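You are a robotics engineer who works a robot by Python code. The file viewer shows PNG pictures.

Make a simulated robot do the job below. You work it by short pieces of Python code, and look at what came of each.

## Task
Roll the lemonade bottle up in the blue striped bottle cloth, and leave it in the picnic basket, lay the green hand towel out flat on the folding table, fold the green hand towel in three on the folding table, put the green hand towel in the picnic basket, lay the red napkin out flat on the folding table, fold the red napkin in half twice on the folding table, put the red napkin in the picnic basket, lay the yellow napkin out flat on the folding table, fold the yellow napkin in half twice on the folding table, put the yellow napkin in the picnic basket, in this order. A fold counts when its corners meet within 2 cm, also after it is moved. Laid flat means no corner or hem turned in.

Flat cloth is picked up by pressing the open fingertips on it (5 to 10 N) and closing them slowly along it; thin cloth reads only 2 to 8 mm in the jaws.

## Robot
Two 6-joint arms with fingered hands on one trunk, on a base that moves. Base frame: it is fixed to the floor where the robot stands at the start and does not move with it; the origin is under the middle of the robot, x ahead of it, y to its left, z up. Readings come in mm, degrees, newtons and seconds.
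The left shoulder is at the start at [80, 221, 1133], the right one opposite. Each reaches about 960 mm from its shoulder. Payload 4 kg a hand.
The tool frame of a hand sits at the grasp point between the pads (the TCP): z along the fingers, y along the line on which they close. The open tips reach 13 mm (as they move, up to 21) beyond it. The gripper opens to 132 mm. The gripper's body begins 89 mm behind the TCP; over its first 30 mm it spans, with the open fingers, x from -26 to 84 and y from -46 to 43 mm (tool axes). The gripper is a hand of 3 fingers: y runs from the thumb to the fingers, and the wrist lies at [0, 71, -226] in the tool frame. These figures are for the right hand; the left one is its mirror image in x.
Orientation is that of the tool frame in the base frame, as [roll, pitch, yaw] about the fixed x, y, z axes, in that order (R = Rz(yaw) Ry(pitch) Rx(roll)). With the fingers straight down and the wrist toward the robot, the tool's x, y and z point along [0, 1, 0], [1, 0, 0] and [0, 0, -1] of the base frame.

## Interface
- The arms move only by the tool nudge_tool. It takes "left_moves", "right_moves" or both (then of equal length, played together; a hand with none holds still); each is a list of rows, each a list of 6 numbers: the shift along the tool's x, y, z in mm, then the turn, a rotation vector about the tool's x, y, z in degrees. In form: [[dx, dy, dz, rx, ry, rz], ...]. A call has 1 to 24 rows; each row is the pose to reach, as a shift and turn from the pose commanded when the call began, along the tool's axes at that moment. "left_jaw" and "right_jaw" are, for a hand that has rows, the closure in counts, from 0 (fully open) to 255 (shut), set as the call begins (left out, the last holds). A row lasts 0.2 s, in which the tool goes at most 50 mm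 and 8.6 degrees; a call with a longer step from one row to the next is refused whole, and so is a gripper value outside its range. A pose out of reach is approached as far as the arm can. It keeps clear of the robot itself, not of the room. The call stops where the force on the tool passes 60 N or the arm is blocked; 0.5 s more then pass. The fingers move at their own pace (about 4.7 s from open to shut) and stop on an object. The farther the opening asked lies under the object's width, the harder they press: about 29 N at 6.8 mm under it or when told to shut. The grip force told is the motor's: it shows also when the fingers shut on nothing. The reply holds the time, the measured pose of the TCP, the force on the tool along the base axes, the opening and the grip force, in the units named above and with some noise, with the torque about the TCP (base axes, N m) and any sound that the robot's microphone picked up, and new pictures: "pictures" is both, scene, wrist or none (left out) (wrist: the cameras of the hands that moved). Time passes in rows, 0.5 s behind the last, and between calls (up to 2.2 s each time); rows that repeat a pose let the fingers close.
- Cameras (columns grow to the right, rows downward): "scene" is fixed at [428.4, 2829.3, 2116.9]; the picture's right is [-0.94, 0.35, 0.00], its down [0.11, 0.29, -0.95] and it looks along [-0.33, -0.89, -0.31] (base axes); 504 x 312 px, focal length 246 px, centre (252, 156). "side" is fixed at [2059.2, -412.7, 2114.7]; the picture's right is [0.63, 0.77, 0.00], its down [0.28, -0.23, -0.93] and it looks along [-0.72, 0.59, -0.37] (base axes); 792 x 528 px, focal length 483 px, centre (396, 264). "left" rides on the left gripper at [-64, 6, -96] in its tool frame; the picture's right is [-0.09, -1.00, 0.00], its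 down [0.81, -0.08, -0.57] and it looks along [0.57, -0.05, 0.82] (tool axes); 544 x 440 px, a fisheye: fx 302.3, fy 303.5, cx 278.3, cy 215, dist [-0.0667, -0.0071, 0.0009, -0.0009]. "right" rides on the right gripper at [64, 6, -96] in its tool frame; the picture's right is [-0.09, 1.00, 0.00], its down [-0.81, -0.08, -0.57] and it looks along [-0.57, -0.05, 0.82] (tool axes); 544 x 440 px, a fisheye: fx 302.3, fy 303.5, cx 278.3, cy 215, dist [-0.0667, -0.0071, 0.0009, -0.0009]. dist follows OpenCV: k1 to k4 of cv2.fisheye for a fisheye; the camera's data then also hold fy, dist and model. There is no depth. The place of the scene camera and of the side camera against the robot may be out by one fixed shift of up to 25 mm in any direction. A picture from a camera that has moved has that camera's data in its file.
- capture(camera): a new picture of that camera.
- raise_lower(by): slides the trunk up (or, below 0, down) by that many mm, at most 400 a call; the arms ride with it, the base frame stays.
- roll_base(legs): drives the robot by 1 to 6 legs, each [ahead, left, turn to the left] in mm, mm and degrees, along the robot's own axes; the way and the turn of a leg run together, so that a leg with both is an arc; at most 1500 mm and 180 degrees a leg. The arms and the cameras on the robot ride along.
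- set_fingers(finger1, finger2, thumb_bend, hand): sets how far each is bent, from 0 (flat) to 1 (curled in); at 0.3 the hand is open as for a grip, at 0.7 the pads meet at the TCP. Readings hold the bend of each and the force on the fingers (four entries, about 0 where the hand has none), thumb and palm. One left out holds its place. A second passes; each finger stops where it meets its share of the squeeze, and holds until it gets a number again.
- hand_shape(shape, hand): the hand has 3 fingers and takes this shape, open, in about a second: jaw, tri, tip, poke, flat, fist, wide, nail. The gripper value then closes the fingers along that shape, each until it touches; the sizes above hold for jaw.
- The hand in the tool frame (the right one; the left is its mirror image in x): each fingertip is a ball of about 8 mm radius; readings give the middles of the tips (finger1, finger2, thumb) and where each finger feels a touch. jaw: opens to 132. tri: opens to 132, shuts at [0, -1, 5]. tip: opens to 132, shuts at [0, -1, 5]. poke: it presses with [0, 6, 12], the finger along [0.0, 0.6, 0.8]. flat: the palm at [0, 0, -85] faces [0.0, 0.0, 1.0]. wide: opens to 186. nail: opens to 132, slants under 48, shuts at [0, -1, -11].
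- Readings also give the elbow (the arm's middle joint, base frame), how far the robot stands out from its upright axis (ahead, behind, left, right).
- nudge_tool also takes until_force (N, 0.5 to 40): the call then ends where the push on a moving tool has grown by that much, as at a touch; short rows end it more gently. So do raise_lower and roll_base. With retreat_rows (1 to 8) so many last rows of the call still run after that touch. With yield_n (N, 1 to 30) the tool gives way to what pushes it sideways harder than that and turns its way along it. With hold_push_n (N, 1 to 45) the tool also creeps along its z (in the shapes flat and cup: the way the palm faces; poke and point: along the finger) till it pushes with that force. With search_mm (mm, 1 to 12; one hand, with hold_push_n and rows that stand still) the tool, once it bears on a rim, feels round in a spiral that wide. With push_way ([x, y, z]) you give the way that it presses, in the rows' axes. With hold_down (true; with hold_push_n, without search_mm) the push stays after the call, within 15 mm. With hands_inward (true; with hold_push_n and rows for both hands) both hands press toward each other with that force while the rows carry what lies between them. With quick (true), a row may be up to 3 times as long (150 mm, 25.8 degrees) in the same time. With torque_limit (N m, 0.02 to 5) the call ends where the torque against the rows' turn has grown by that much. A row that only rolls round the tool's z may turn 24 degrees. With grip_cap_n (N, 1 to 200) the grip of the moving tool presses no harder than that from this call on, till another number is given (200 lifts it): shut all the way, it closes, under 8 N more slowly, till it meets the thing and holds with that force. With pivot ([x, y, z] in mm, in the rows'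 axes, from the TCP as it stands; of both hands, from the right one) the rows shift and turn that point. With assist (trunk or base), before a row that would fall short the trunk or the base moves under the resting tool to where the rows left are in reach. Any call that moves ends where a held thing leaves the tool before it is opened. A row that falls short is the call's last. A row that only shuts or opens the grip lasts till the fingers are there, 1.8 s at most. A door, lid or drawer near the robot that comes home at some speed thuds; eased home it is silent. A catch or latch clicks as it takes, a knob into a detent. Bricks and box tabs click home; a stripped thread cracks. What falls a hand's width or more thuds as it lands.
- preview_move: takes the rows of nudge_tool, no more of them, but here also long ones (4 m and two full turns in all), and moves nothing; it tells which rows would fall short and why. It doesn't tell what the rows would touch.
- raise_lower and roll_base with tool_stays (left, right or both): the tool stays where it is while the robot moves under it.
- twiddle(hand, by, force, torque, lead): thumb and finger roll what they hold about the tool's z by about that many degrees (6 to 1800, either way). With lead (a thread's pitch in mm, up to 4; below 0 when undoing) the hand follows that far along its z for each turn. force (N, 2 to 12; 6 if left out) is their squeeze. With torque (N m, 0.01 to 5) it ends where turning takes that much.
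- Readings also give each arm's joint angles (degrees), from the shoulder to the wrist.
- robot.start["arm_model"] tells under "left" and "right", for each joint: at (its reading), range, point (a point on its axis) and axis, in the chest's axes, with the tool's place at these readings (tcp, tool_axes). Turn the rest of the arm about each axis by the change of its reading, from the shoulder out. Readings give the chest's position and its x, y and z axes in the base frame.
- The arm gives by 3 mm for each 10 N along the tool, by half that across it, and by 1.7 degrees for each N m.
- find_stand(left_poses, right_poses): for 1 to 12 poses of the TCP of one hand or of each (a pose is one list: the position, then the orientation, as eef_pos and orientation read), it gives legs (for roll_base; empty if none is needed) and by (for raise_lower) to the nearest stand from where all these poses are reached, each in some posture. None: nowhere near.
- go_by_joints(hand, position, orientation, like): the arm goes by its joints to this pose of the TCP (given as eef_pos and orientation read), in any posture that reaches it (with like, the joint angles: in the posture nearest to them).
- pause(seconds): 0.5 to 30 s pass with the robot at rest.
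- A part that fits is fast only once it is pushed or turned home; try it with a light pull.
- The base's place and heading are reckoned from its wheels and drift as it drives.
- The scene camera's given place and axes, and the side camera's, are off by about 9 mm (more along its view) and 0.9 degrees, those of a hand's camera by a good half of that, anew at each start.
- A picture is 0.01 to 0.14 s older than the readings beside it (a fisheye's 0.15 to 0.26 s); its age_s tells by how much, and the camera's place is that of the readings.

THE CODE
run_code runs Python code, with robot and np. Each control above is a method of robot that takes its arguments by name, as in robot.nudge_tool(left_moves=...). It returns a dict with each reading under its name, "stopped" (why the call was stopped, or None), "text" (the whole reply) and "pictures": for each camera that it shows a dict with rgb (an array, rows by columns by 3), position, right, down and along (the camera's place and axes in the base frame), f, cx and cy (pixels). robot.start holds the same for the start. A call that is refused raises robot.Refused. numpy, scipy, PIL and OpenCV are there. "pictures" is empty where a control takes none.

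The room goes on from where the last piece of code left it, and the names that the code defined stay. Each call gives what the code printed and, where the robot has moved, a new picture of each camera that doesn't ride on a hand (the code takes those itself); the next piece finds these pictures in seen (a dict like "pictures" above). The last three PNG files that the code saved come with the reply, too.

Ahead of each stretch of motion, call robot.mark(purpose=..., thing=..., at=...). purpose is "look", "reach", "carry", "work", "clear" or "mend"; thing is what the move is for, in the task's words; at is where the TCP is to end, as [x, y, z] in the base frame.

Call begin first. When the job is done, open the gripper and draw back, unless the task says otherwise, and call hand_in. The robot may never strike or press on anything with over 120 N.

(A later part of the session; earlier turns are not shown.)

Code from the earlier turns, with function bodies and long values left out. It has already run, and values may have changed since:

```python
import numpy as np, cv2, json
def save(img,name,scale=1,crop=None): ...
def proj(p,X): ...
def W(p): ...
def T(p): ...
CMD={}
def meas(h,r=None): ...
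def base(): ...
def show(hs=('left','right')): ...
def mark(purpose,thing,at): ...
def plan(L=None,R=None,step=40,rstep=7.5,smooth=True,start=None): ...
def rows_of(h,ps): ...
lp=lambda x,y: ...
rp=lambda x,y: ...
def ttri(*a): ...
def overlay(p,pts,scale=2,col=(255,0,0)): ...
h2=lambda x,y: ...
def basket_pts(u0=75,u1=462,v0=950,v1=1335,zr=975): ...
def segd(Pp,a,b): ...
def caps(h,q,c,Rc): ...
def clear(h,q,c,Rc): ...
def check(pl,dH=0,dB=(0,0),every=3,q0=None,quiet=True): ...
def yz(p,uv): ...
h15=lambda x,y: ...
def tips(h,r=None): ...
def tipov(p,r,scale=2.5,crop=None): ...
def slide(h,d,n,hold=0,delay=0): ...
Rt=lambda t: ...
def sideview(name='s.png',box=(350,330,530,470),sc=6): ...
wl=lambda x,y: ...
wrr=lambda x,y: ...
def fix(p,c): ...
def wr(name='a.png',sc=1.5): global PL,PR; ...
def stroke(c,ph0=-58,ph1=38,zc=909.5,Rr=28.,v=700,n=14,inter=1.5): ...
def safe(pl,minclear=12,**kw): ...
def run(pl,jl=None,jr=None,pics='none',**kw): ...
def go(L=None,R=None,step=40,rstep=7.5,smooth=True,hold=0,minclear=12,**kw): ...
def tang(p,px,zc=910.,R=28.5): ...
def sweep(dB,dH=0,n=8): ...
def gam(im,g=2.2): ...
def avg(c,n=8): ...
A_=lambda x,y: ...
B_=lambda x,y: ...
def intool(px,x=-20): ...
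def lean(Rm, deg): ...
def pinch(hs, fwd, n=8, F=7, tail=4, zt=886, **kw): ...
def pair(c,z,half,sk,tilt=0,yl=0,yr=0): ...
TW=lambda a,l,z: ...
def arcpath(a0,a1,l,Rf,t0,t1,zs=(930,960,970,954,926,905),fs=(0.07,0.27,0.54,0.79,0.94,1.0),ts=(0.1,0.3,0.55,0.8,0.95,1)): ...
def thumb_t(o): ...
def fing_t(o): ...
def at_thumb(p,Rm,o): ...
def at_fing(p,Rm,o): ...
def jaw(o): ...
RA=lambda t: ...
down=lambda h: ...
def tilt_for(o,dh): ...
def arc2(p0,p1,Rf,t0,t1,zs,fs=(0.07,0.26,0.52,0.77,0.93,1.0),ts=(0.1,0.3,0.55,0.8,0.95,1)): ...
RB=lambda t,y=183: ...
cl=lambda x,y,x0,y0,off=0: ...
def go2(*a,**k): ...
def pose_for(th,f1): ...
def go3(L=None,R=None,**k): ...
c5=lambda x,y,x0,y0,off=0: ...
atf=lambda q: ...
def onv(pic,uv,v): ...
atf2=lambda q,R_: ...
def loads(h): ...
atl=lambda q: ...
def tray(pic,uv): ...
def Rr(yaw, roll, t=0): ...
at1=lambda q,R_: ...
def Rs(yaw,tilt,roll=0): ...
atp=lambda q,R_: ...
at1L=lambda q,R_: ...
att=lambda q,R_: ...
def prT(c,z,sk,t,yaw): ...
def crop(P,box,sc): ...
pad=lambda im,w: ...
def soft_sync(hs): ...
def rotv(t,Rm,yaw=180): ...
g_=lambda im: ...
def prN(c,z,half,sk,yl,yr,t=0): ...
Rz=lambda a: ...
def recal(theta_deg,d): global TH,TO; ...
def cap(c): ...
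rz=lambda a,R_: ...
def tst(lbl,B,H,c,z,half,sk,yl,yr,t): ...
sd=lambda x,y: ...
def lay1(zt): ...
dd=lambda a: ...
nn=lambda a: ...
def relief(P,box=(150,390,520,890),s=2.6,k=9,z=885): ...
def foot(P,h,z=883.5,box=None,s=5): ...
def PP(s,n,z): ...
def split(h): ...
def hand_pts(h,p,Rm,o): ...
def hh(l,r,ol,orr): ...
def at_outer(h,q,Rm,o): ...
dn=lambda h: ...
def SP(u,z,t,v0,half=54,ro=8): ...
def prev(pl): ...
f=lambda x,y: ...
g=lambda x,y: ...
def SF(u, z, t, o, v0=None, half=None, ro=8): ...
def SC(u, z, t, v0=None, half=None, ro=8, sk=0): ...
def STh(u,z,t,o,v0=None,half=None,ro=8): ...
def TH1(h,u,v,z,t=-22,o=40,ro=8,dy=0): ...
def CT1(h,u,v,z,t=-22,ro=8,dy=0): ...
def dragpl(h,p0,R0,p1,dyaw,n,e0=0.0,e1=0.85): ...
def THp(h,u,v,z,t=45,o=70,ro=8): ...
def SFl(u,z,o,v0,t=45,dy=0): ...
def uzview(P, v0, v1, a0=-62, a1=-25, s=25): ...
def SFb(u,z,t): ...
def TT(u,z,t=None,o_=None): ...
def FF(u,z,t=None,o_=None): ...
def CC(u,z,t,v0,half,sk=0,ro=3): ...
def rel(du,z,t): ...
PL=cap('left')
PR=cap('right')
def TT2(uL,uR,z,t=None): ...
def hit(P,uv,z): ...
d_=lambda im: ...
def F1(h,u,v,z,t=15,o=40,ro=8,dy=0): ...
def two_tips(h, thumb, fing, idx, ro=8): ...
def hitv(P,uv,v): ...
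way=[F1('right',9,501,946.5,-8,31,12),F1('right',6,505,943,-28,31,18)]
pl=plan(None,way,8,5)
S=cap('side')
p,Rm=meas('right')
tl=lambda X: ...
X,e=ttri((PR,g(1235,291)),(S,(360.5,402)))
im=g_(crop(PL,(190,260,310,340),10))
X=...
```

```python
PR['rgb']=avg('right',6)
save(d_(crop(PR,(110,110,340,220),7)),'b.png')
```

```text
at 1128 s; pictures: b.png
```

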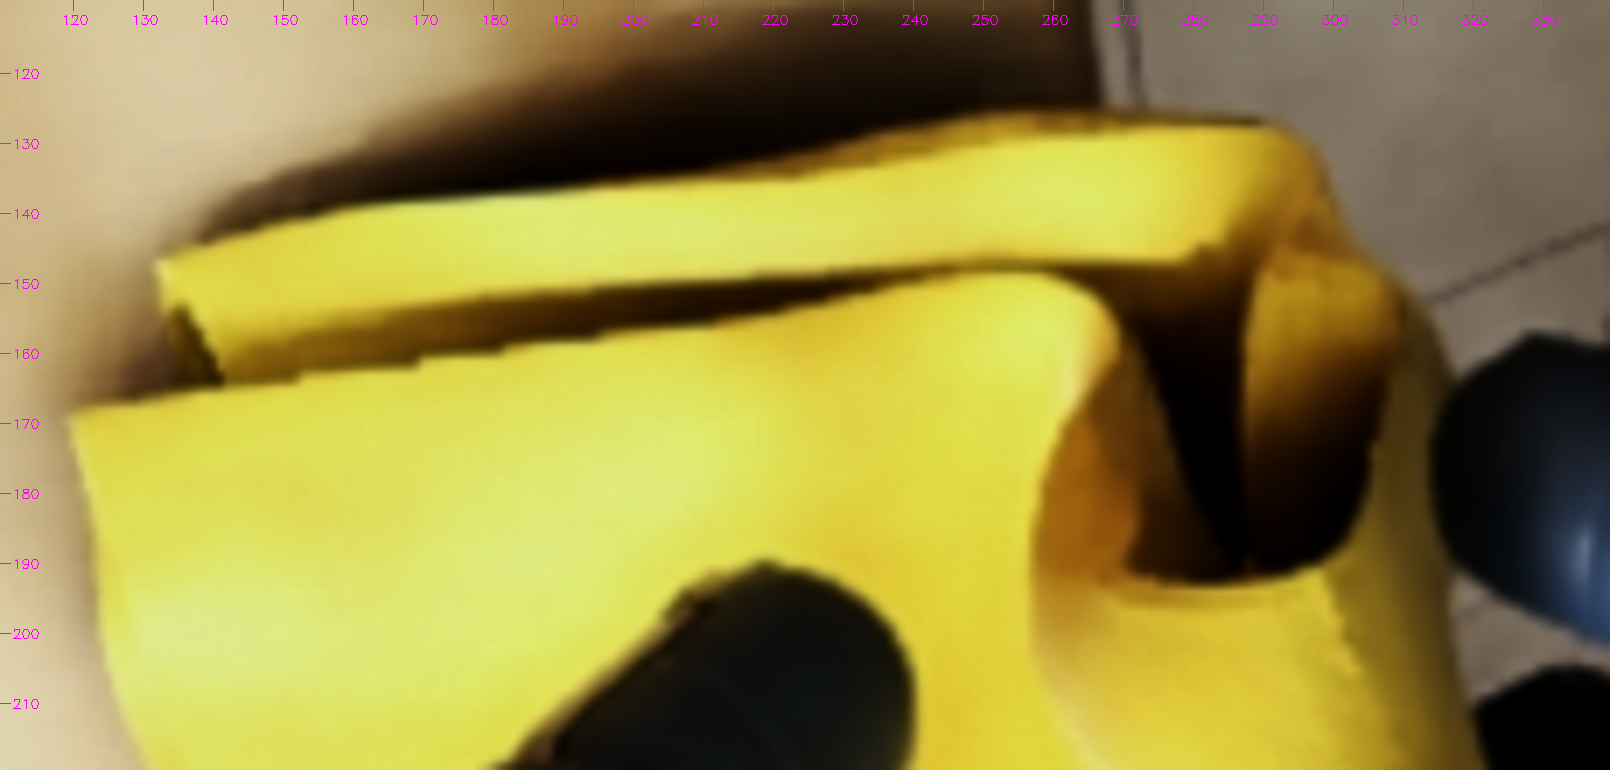

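```python
p,Rm=CMD['right']
pl={'right':[(p+Rm@np.array([0,y,z]),Rm) for y,z in ((3,1.5),(5.5,2.5),(7.5,2.5),(8,2.5),(8,2.5),(8,2.5),(8,2.5),(8,2.5))]}
safe(pl,-30)
mark('mend','yellow napkin',pl['right'][-1][0])
try: run(pl,jr=255,grip_cap_n=14)
except RuntimeError as e: print(e)
show(('right',)); print(tips('right').round(1)); wr('a.png',1.5)
S=cap('side'); S['rgb']=avg('side',6); save(d_(crop(S,(345,370,400,430),16)),'c.png')
```

```text
right rows 8 worst 0.0@0 maxjump 0 end [-17, -9, 109, 9, -83, -152] clear 103 hand/table
  arm-arm 103 hand/hand
right p [ 21.  504.6 938.7] z [-0.45, 0.31, -0.84] yaw -180 F [-0.2  1.8  1.1] open 0.0 grip 13.6 ff [0.1, 0.1, 0.0, 0.0, 0.0, 0.1] q [-18, -9, 109, 9, -83, -152]
  >> ["right joints allow a turn about the tool's z of: [60.0, -10.0]", 'stops so far: 1']
[[  9.8 495.3 933. ]
 [ 13.5 518.4 939.6]
 [ 27.4 506.5 930.8]]
at 1130 s; pictures: scene, side, a.png, c.png
```

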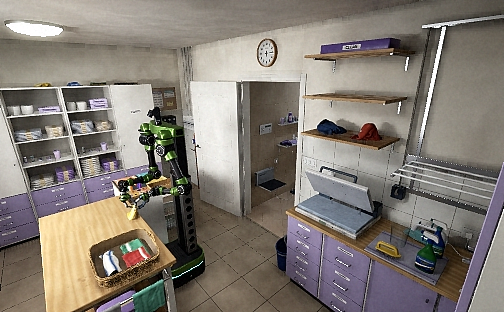

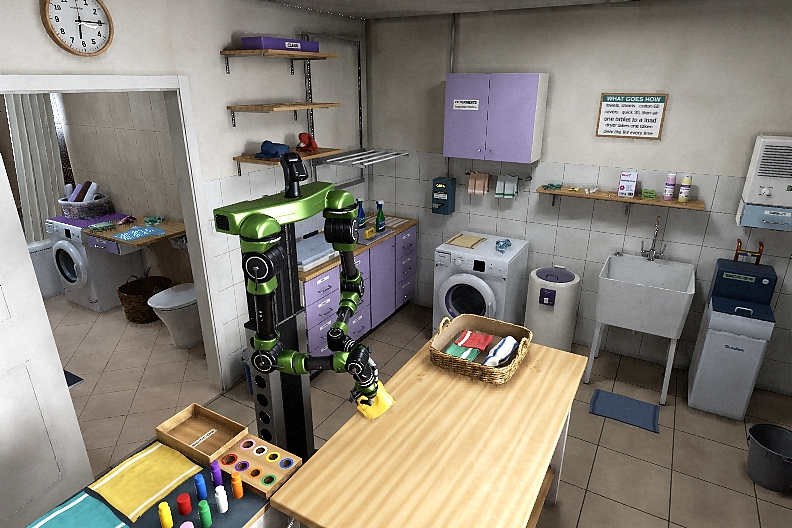

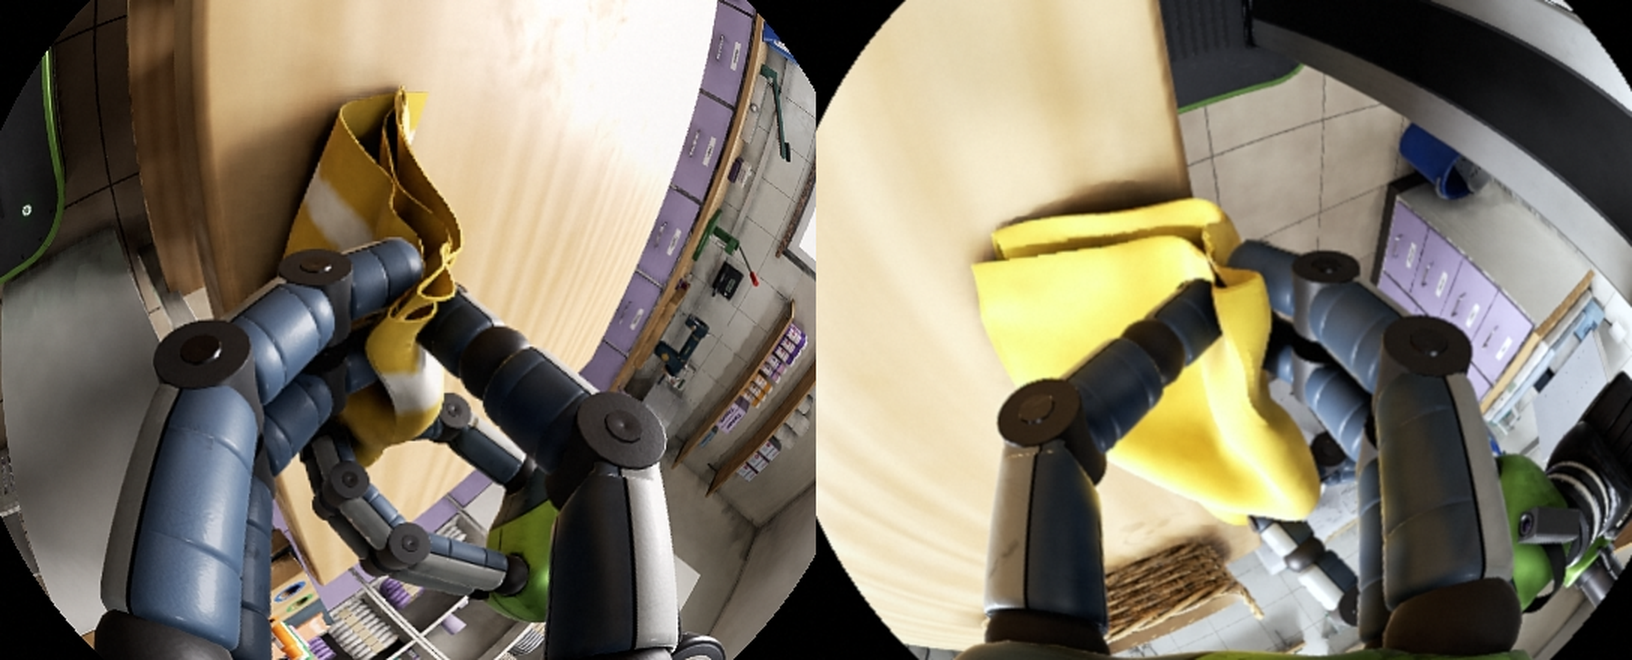

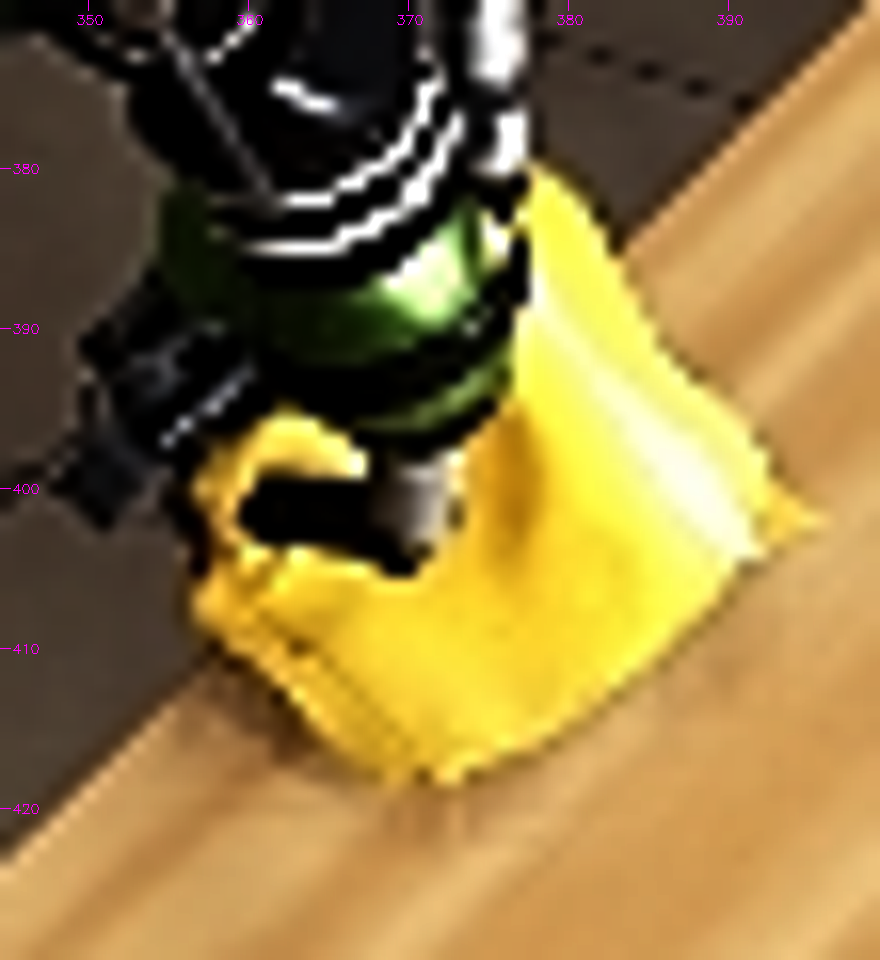

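```python
def SC2(u,z,t,v0,half=50.2,roL=8,roR=11):
    out=[]
    for sg,ro in((1,roL),(-1,roR)):
        Rm=rotv(t,Rr(180,-sg*ro)); out.append((np.array([u,v0+sg*half,z],float)-Rm@[0,0,5.],Rm))
    return out
V0=550.5
Lw=[SC2(28,972,38,V0)[0],SC2(40,985,30,V0)[0],SC2(70,1010,22,V0)[0],SC2(100,1060,14,V0)[0]]
Rw=[SC2(22,955,-2,V0+2,roR=15)[1],SC2(38,981,16,V0,roR=12)[1],SC2(70,1010,20,V0)[1],SC2(100,1060,14,V0)[1]]
pl=plan(Lw,Rw,[12,12,18,22],6)
safe(pl,-30)
for a,b in zip(pl['left'],pl['right']):
    ca=a[0]+a[1]@[0,0,5.]; cb=b[0]+b[1]@[0,0,5.]; print(ca.round(0),cb.round(0),np.linalg.norm(ca-cb).round(1))
prev(pl)
```

```text
left rows 13 worst 0.0@10 maxjump 10 end [-34, -14, 131, -23, -67, -145] clear 131 hand/table
right rows 13 worst 0.0@1 maxjump 7 end [-28, -17, 133, -16, -63, -149] clear 113 hand/table
  arm-arm 44 hand/hand
[ 24. 601. 966.] [ 19. 505. 937.] 100.3
[ 25. 601. 967.] [ 19. 504. 941.] 100.2
[ 26. 601. 969.] [ 20. 503. 946.] 100.1
[ 27. 601. 971.] [ 21. 503. 952.] 100.1
[ 29. 601. 973.] [ 23. 502. 958.] 100.1
[ 32. 601. 976.] [ 27. 501. 965.] 100.3
[ 36. 601. 981.] [ 33. 501. 974.] 100.5
[ 42. 601. 987.] [ 40. 500. 984.] 100.5
[ 54. 601. 996.] [ 53. 500. 995.] 100.4
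[  67.  601. 1007.] [  67.  500. 1007.] 100.4
[  79.  601. 1021.] [  79.  500. 1022.] 100.4
[  90.  601. 1039.] [  90.  500. 1040.] 100.4
[ 100.  601. 1060.] [ 100.  500. 1060.] 100.4
every row is in reach
left fingertips at the last pose, as now bent (base frame): [[792.0, 633.0, 1056.0], [800.0, 611.0, 1060.0], [808.0, 628.0, 1063.0]]
right fingertips at the last pose, as now bent (base frame): [[842.0, 521.0, 1055.0], [831.0, 542.0, 1059.0], [850.0, 537.0, 1062.0]]
at 1130 s; pictures: scene, side
```

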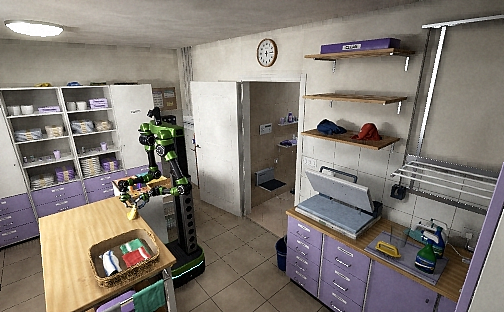

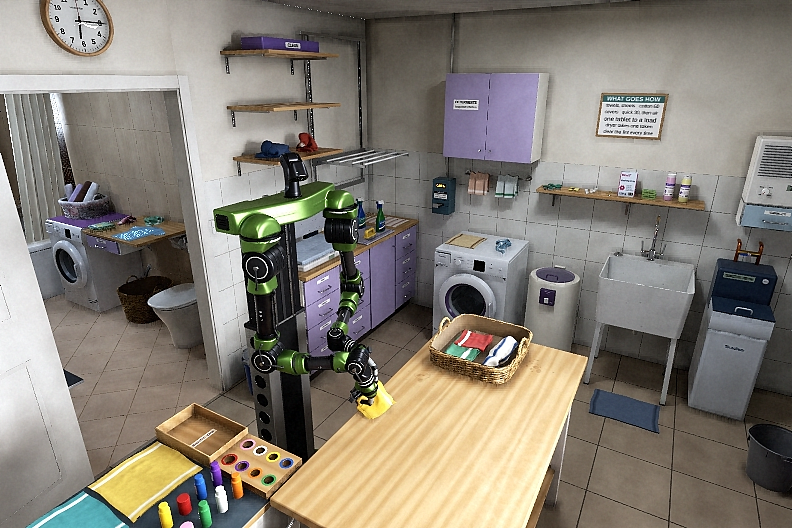

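```python
mark('carry','yellow napkin',pl['left'][-1][0])
try: run(pl)
except RuntimeError as e: print(e)
show(); wr('a.png',1.5)
S=cap('side'); S['rgb']=avg('side',6); save(d_(crop(S,(358,350,413,410),16)),'c.png')
S2=cap('scene'); S2['rgb']=avg('scene',6); save(d_(crop(S2,(105,180,150,225),20)),'d.png')
```

```text
left p [  99.1  600.5 1065.1] z [0.24, -0.14, -0.96] yaw -180 F [-0.1 -0.2  0.5] open 0.0 grip 13.6 ff [0.0, 0.1, 0.0, 0.0, 0.0, 0.0] q [-34, -14, 132, -23, -67, -145]
right p [  99.1  499.4 1065.3] z [0.24, 0.19, -0.95] yaw 180 F [ 0.2 -0.1 -1.7] open 0.0 grip 14.4 ff [0.0, 0.1, 0.1, 0.0, 0.1, 0.0] q [-28, -17, 133, -16, -64, -149]
  >> ["left joints allow a turn about the tool's z of: [20.0, -70.0]", "right joints allow a turn about the tool's z of: [70.0, -10.0]", 'stops so far: 1']
at 1135 s; pictures: scene, side, a.png, c.png, d.png
```

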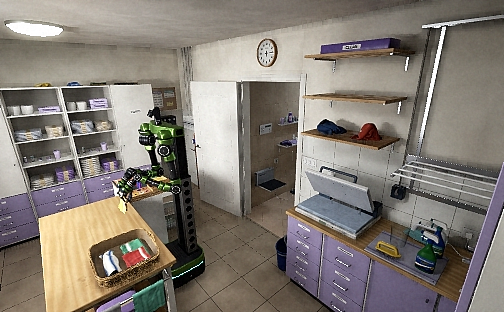

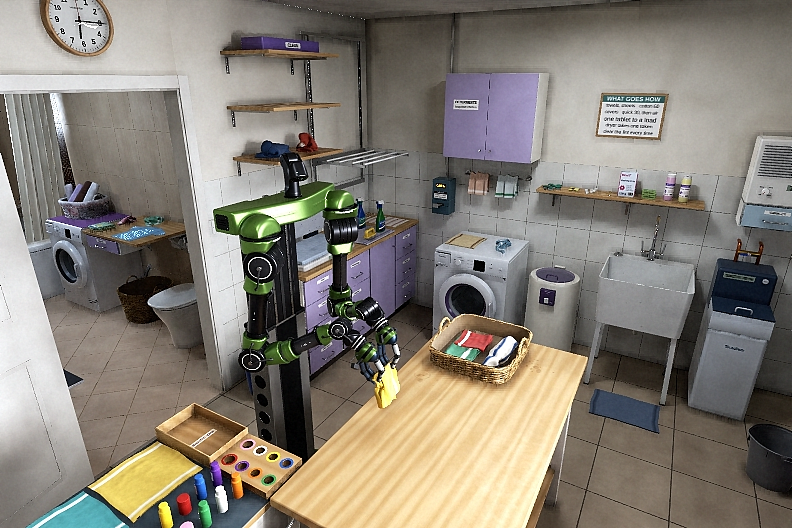

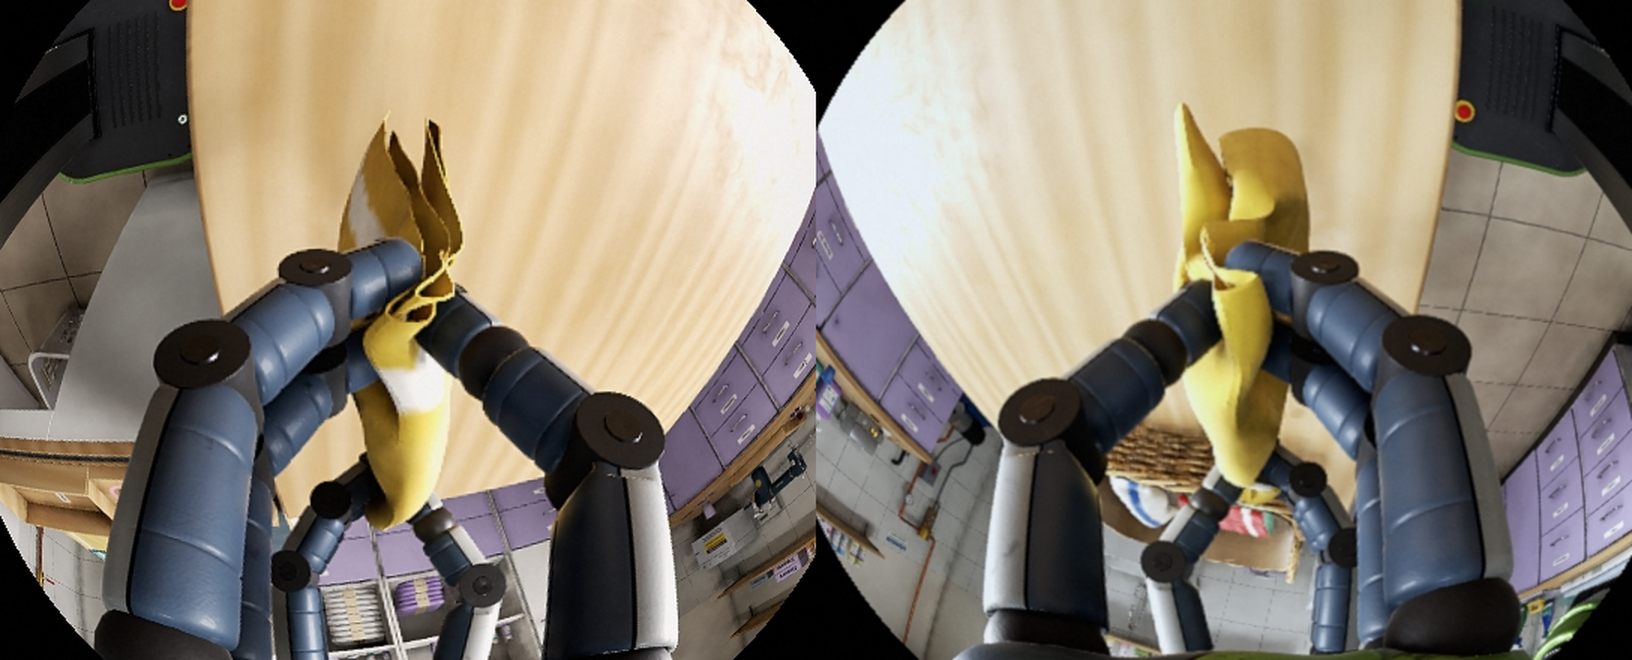

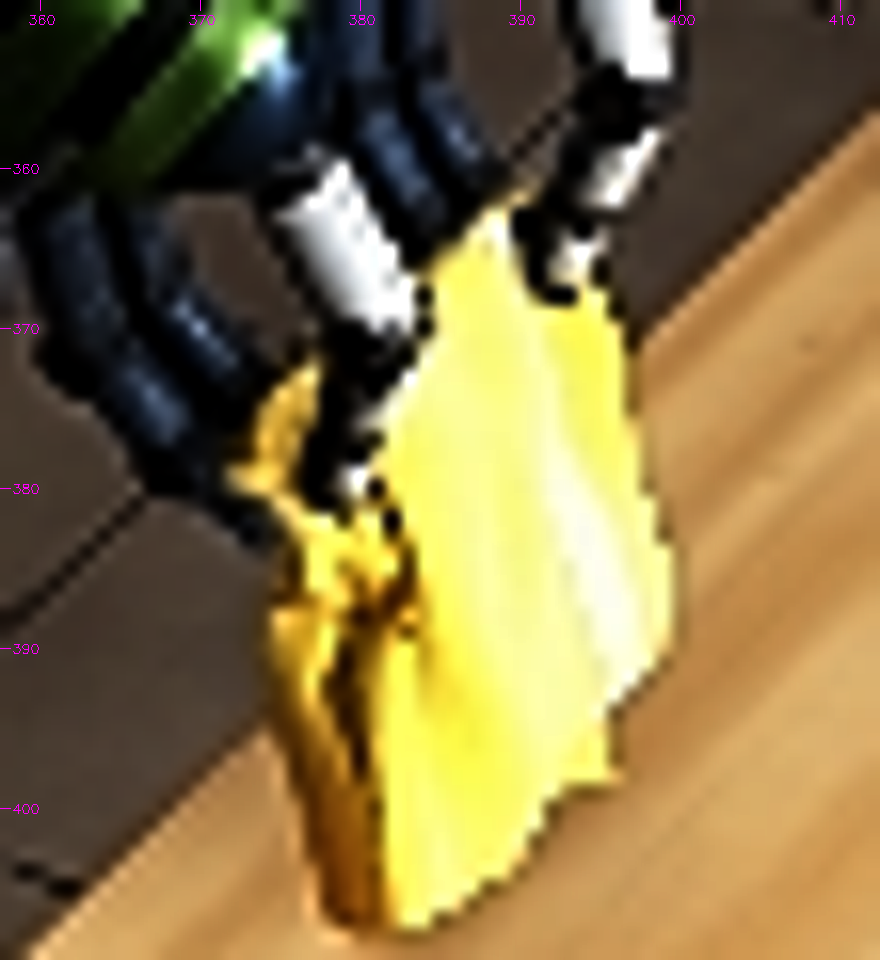

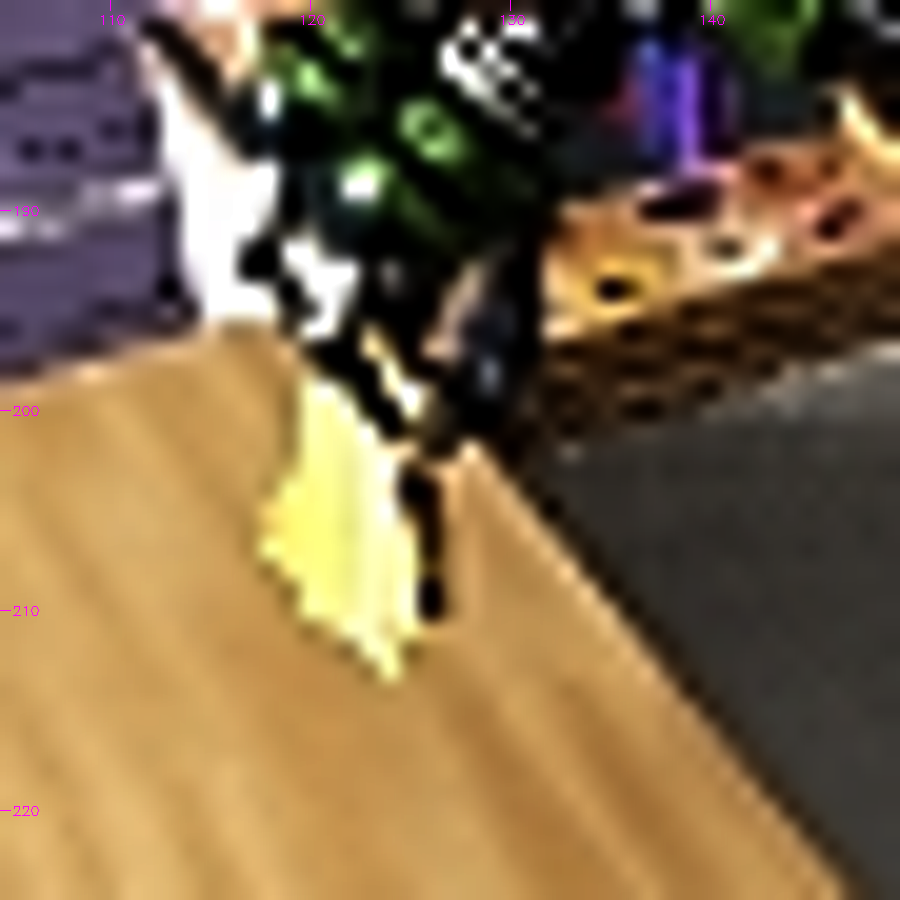

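```python
cl=meas('left'); cr=meas('right'); cL=cl[0]+cl[1]@[0,0,5.]; cR=cr[0]+cr[1]@[0,0,5.]
for nm,a,b,c in [('hem top',(PL,f(428,120)),(S,(399.7,389.5)),cL),('hem L1',(PL,f(388,113)),(S,(396.2,398.3)),cL),('hem L2',(PL,f(392,133)),(S,(396.2,398.3)),cL),('fold top',(PR,g(1183,102)),(S,(382.5,407.6)),cR),('fold bottom',(PR,g(1221,135)),(S,(378.2,407.5)),cR)]:
    X,e=ttri(a,b); print(nm,X,e,'len',np.linalg.norm(X-c).round(1))
for nm,c in (('L thumb',tips('left')[2]),('R thumb',tips('right')[2])): print(nm,proj(S,W(c)[None]).round(1))
PL['rgb']=avg('left',5);PR['rgb']=avg('right',5)
save(np.hstack([g_(crop(PL,(215,65,325,240),6)),g_(crop(PR,(225,60,335,235),6))]),'b.png')
```

```text
hem top [130.2 617.5 955. ] [1. 1.] len 110.9
hem L1 [119.8 608.1 915.2] [1.2 1.2] len 146.7
hem L2 [123.  599.4 922. ] [2.8 2.8] len 140.2
fold top [141.  473.2 968.5] [0.3 0.3] len 104.2
fold bottom [122.8 485.1 960.6] [9. 9.] len 103.6
L thumb [[392.6 366.9]]
R thumb [[378.9 379.8]]
at 1135 s; pictures: b.png
```

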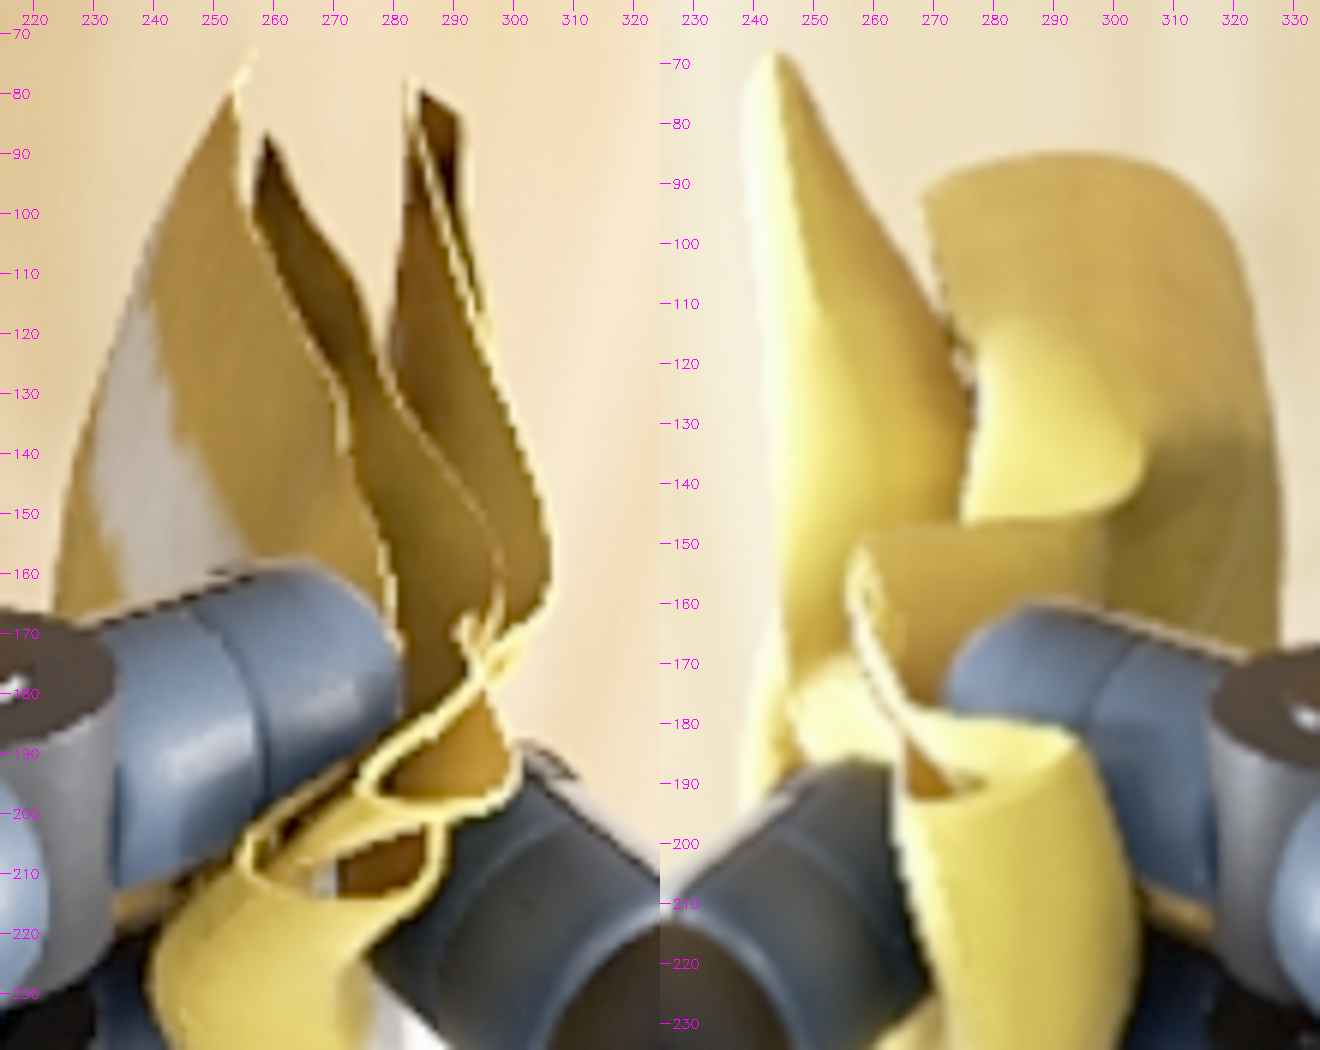

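```python
S2['rgb']=avg('scene',12); S['rgb']=avg('side',12)
def marks(P,box,sc,pts,gam=d_):
    im=gam(crop(P,box,sc))
    for nm,X in pts:
        uv=proj(P,W(np.array(X,float))[None])[0]; q=(int((uv[0]-box[0]+0.5)*sc),int((uv[1]-box[1]+0.5)*sc))
        cv2.circle(im,q,5,(255,0,0),-1); cv2.putText(im,nm,(q[0]+8,q[1]+4),0,0.55,(0,0,255),2)
    return im
pts=[('top',(130.2,617.5,955)),('low',(119.8,608.1,915.2)),('fold',(141,473.2,968.5)),('Lth',tips('left')[2]),('Rth',tips('right')[2]),('L1?',hitv(PL,f(388,113),620))]
print(pts[-1])
save(np.hstack([marks(S2,(110,190,135,222),28,pts,g_),marks(S,(370,360,405,412),17,pts,g_)[:896].tolist() and cv2.copyMakeBorder(marks(S,(370,360,405,412),17,pts,g_),0,12,0,0,0)]),'b.png')
save(marks(PR,(215,50,345,350),3,pts,g_),'c.png')
```

```text
('L1?', array([110.6, 620. , 955.6]))
at 1135 s; pictures: b.png, c.png
```

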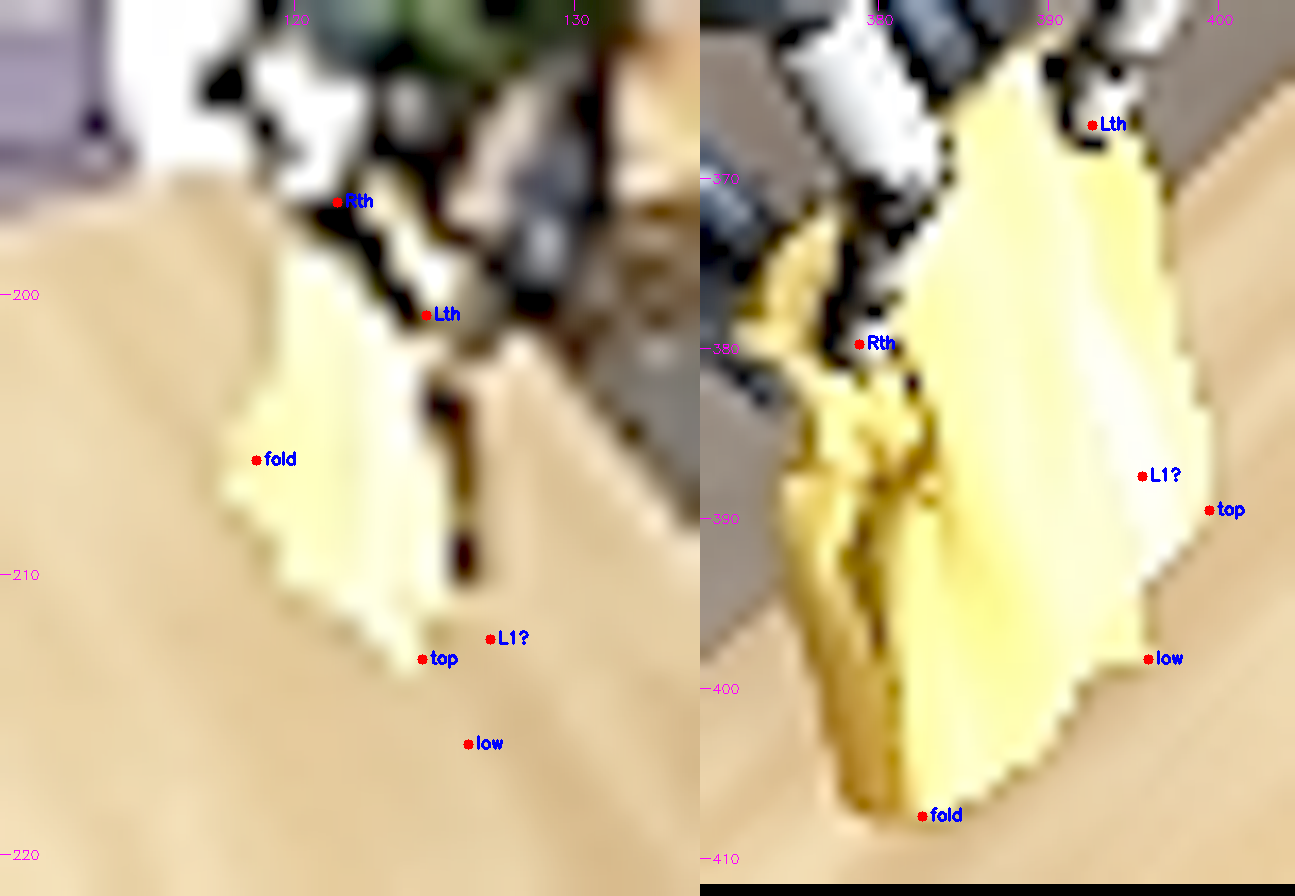

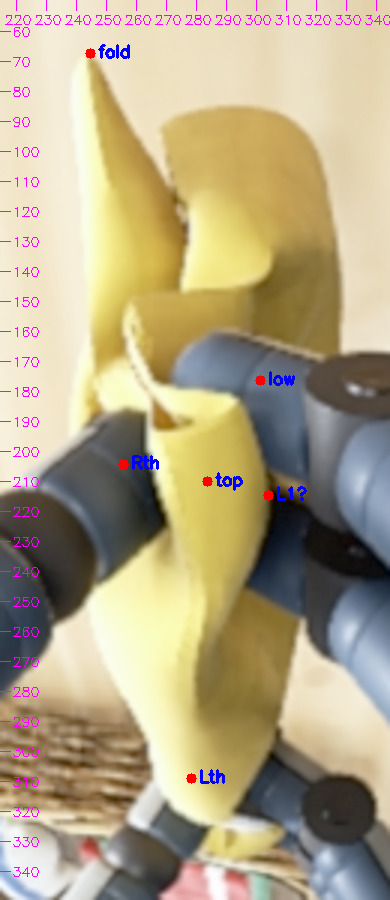

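```python
pts=[]
for v in (520,540,560,580,600,620):
    X=hitv(S,(396.2,398.3),v); pts.append((str(v),X)); print(X,np.linalg.norm(X-cL).round(0),np.linalg.norm(X-cR).round(0))
a=marks(S2,(105,190,135,222),24,pts,g_); b=marks(PL,(215,50,375,242),4,pts,g_); c=marks(PR,(185,50,345,242),4,pts,g_)
save(np.hstack([a,b,c]),'b.png',0.85)
def ych(P,box,sc):
    im=P['rgb'].astype(float); y=(im[...,1]-im[...,2])/(im.sum(-1)+30); y=np.clip((y-0.03)/0.25,0,1)
    Q=dict(P); Q['rgb']=np.repeat((255*y)[...,None],3,-1).astype(np.uint8); return crop(Q,box,sc)
save(np.hstack([ych(S2,(110,190,135,222),26),ych(S,(370,360,405,412),16)]),'c.png')
```

```text
[171.8 520.  991.6] 127.0 101.0
[160.3 540.  974.3] 121.0 112.0
[148.8 560.  957.1] 121.0 129.0
[137.3 580.  939.9] 128.0 149.0
[125.8 600.  922.7] 140.0 172.0
[114.3 620.  905.5] 157.0 196.0
at 1135 s; pictures: b.png, c.png
```

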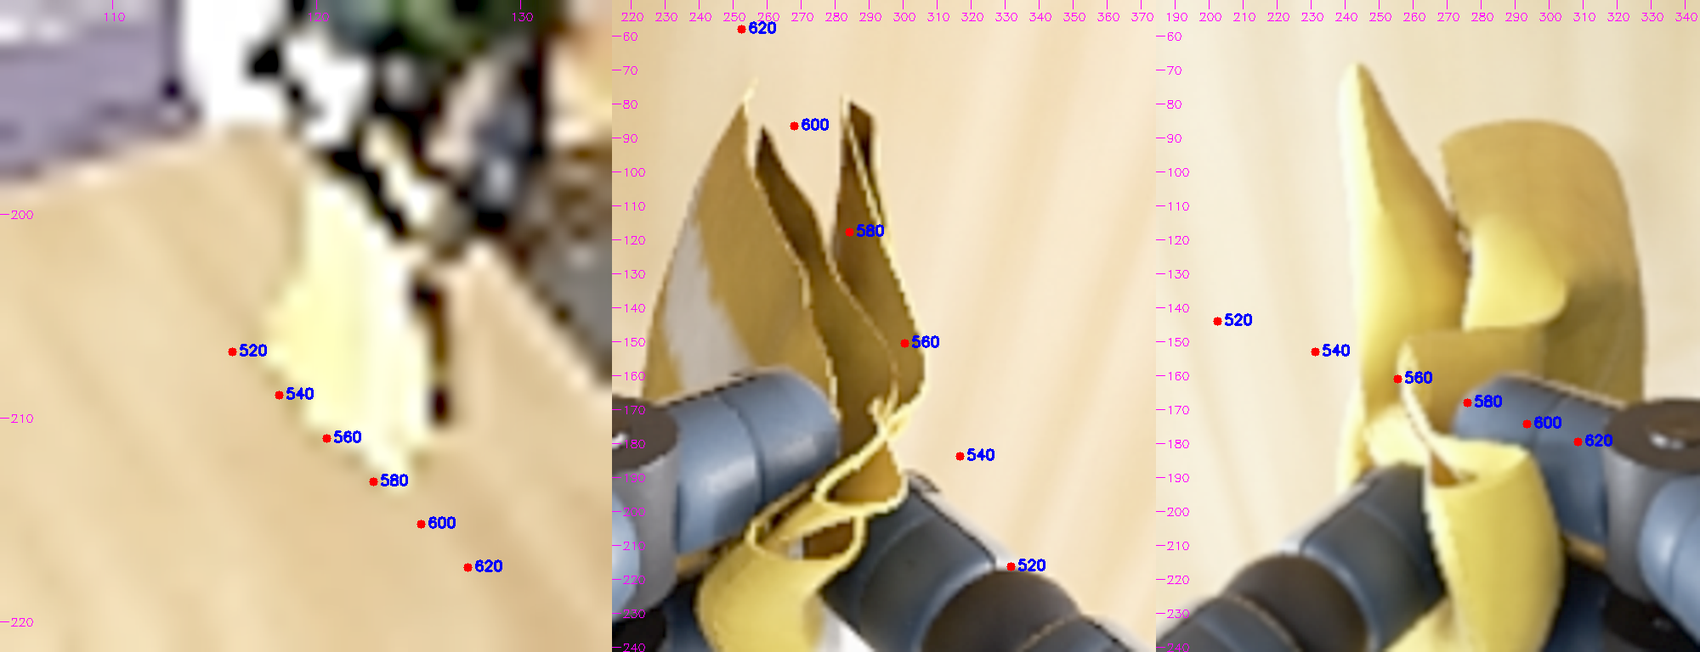

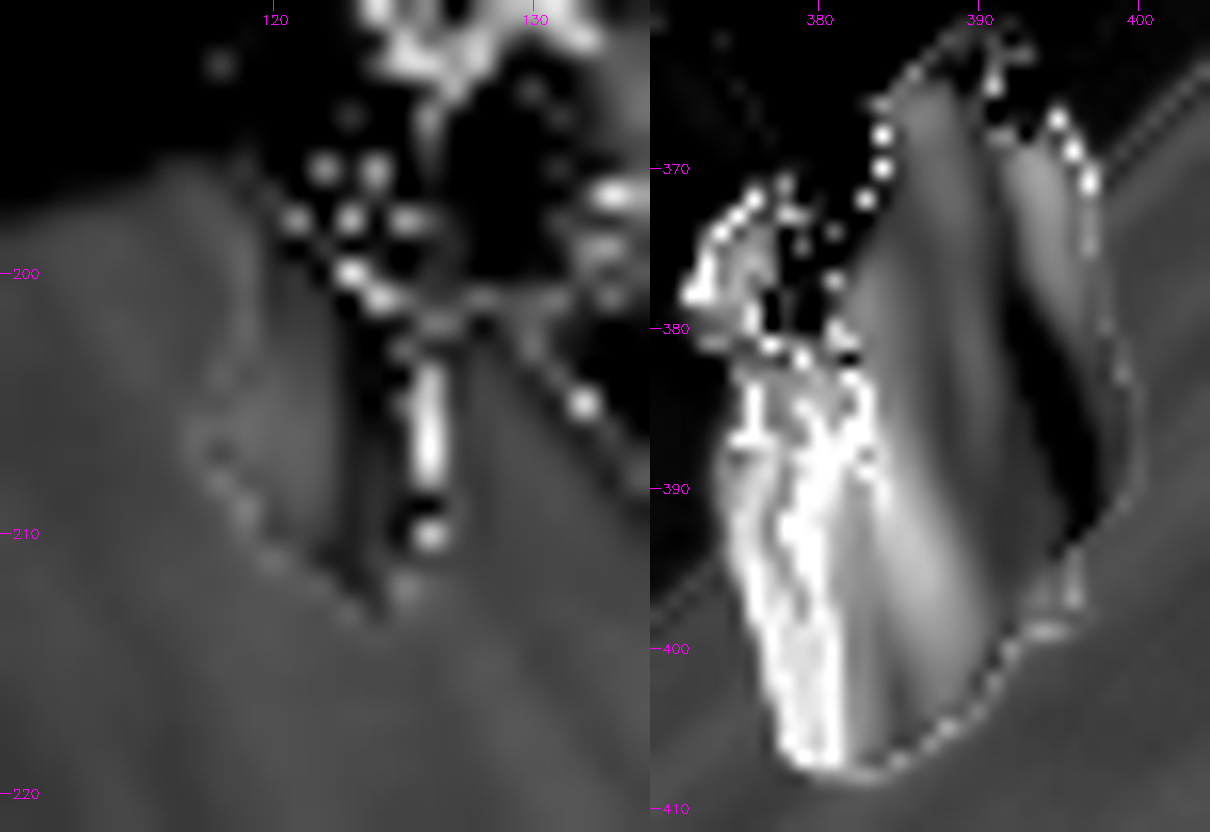

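```python
PL['rgb']=avg('left',10)
save(g_(crop(PL,(215,62,310,172),11)),'b.png')
for z in (960,945,930,915):
    a,b,c=[hit(PL,q,z) for q in [(257,72),(239,112),(229,138)]]
    print(z,a,b,c,np.linalg.norm(a-b).round(1),np.linalg.norm(b-c).round(1))
print(T(PL['position']))
```

```text
960 [108.5 623.6 960. ] [ 98.8 594.4 960. ] [ 92.7 574.2 960. ] 30.8 21.1
945 [111.4 619.1 945. ] [100.9 587.6 945. ] [ 94.4 565.8 945. ] 33.2 22.7
930 [114.4 614.7 930. ] [103.1 580.8 930. ] [ 96.  557.3 930. ] 35.7 24.5
915 [117.3 610.2 915. ] [105.2 574.  915. ] [ 97.7 548.9 915. ] 38.2 26.2
[  72.3  678.6 1145.5]
at 1135 s; pictures: b.png
```

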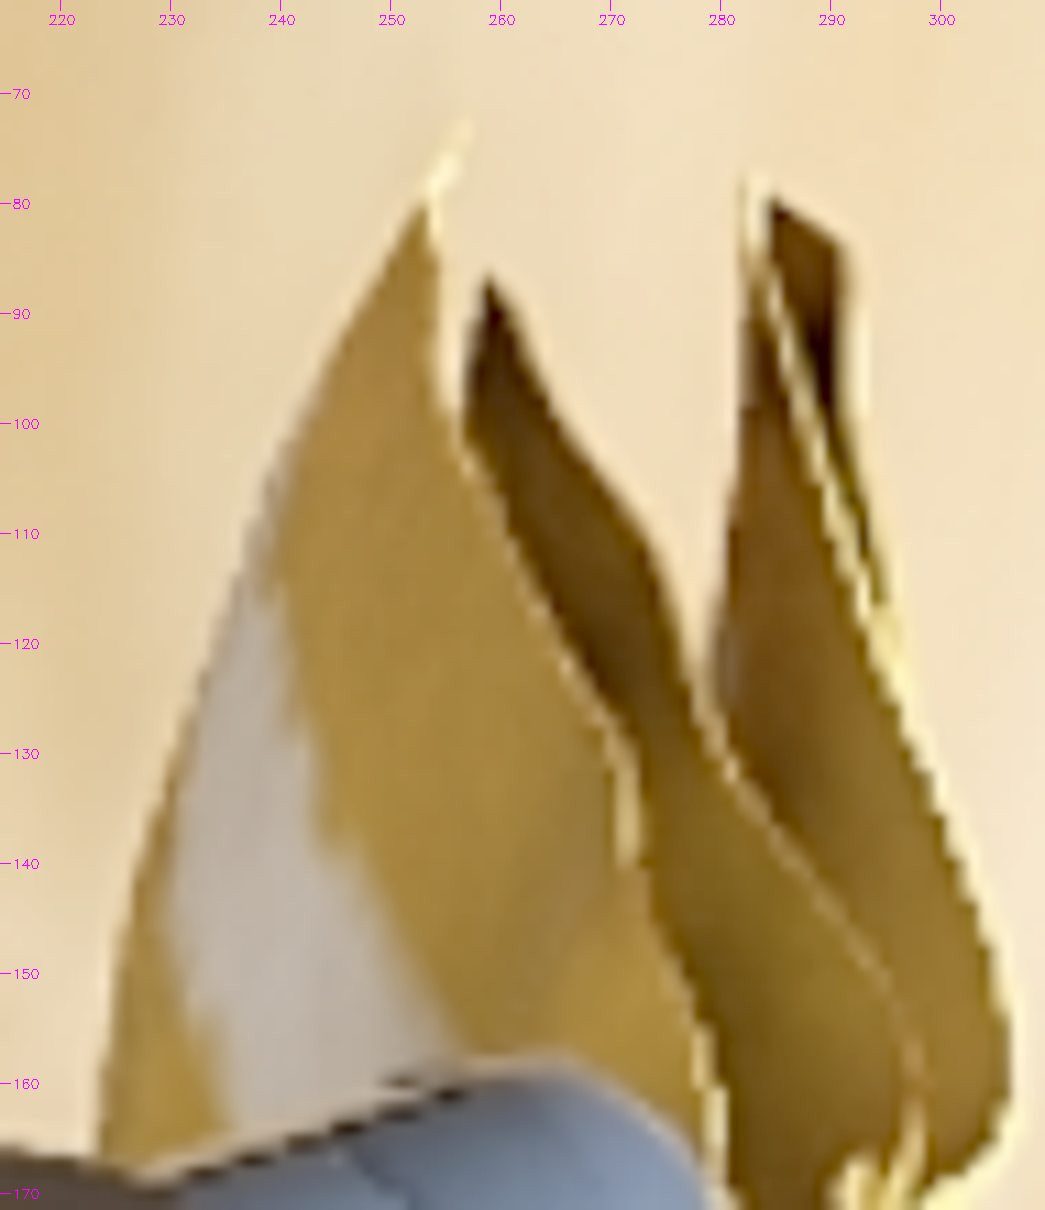

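```python
way=[SC2(125,1095,28,V0),SC2(150,1130,42,V0)]
pl=plan([w[0] for w in way],[w[1] for w in way],18,5)
safe(pl,-30); prev(pl)
mark('carry','yellow napkin',pl['left'][-1][0])
try: run(pl)
except RuntimeError as e: print(e)
show(); wr('a.png',1.5)
S=cap('side'); S['rgb']=avg('side',8); 
c=proj(S,W(np.array([170,550,1080.]))[None])[0].astype(int); save(g_(crop(S,(c[0]-27,c[1]-30,c[0]+28,c[1]+30),16)),'c.png')
S2=cap('scene'); S2['rgb']=avg('scene',8); c=proj(S2,W(np.array([170,550,1080.]))[None])[0].astype(int); save(g_(crop(S2,(c[0]-15,c[1]-18,c[0]+15,c[1]+18),24)),'d.png')
```

```text
left rows 6 worst 0.0@3 maxjump 5 end [-38, -19, 133, -48, -44, -131] clear 254 hand/table
right rows 6 worst 0.0@1 maxjump 5 end [-31, -22, 135, -39, -38, -136] clear 253 hand/table
  arm-arm 44 hand/hand
every row is in reach
left fingertips at the last pose, as now bent (base frame): [[840.0, 655.0, 1124.0], [847.0, 632.0, 1126.0], [852.0, 648.0, 1136.0]]
right fingertips at the last pose, as now bent (base frame): [[890.0, 542.0, 1123.0], [878.0, 563.0, 1126.0], [893.0, 556.0, 1135.0]]
left p [ 146.7  601.  1134.5] z [0.66, -0.14, -0.73] yaw -180 F [ 1.3 -0.9  1.5] open 0.0 grip 14.8 ff [0.0, 0.1, 0.0, 0.0, 0.0, 0.0] q [-38, -19, 133, -49, -44, -130]
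right p [ 147.   499.6 1133.6] z [0.66, 0.19, -0.73] yaw 180 F [ 0.4 -0.7 -2.3] open 0.0 grip 13.9 ff [0.0, 0.1, 0.0, 0.0, 0.0, 0.0] q [-32, -22, 135, -40, -38, -135]
  >> ["left joints allow a turn about the tool's z of: [20.0, -100.0]", "right joints allow a turn about the tool's z of: [110.0, -10.0]", 'stops so far: 1']
at 1137 s; pictures: scene, side, a.png, c.png, d.png
```

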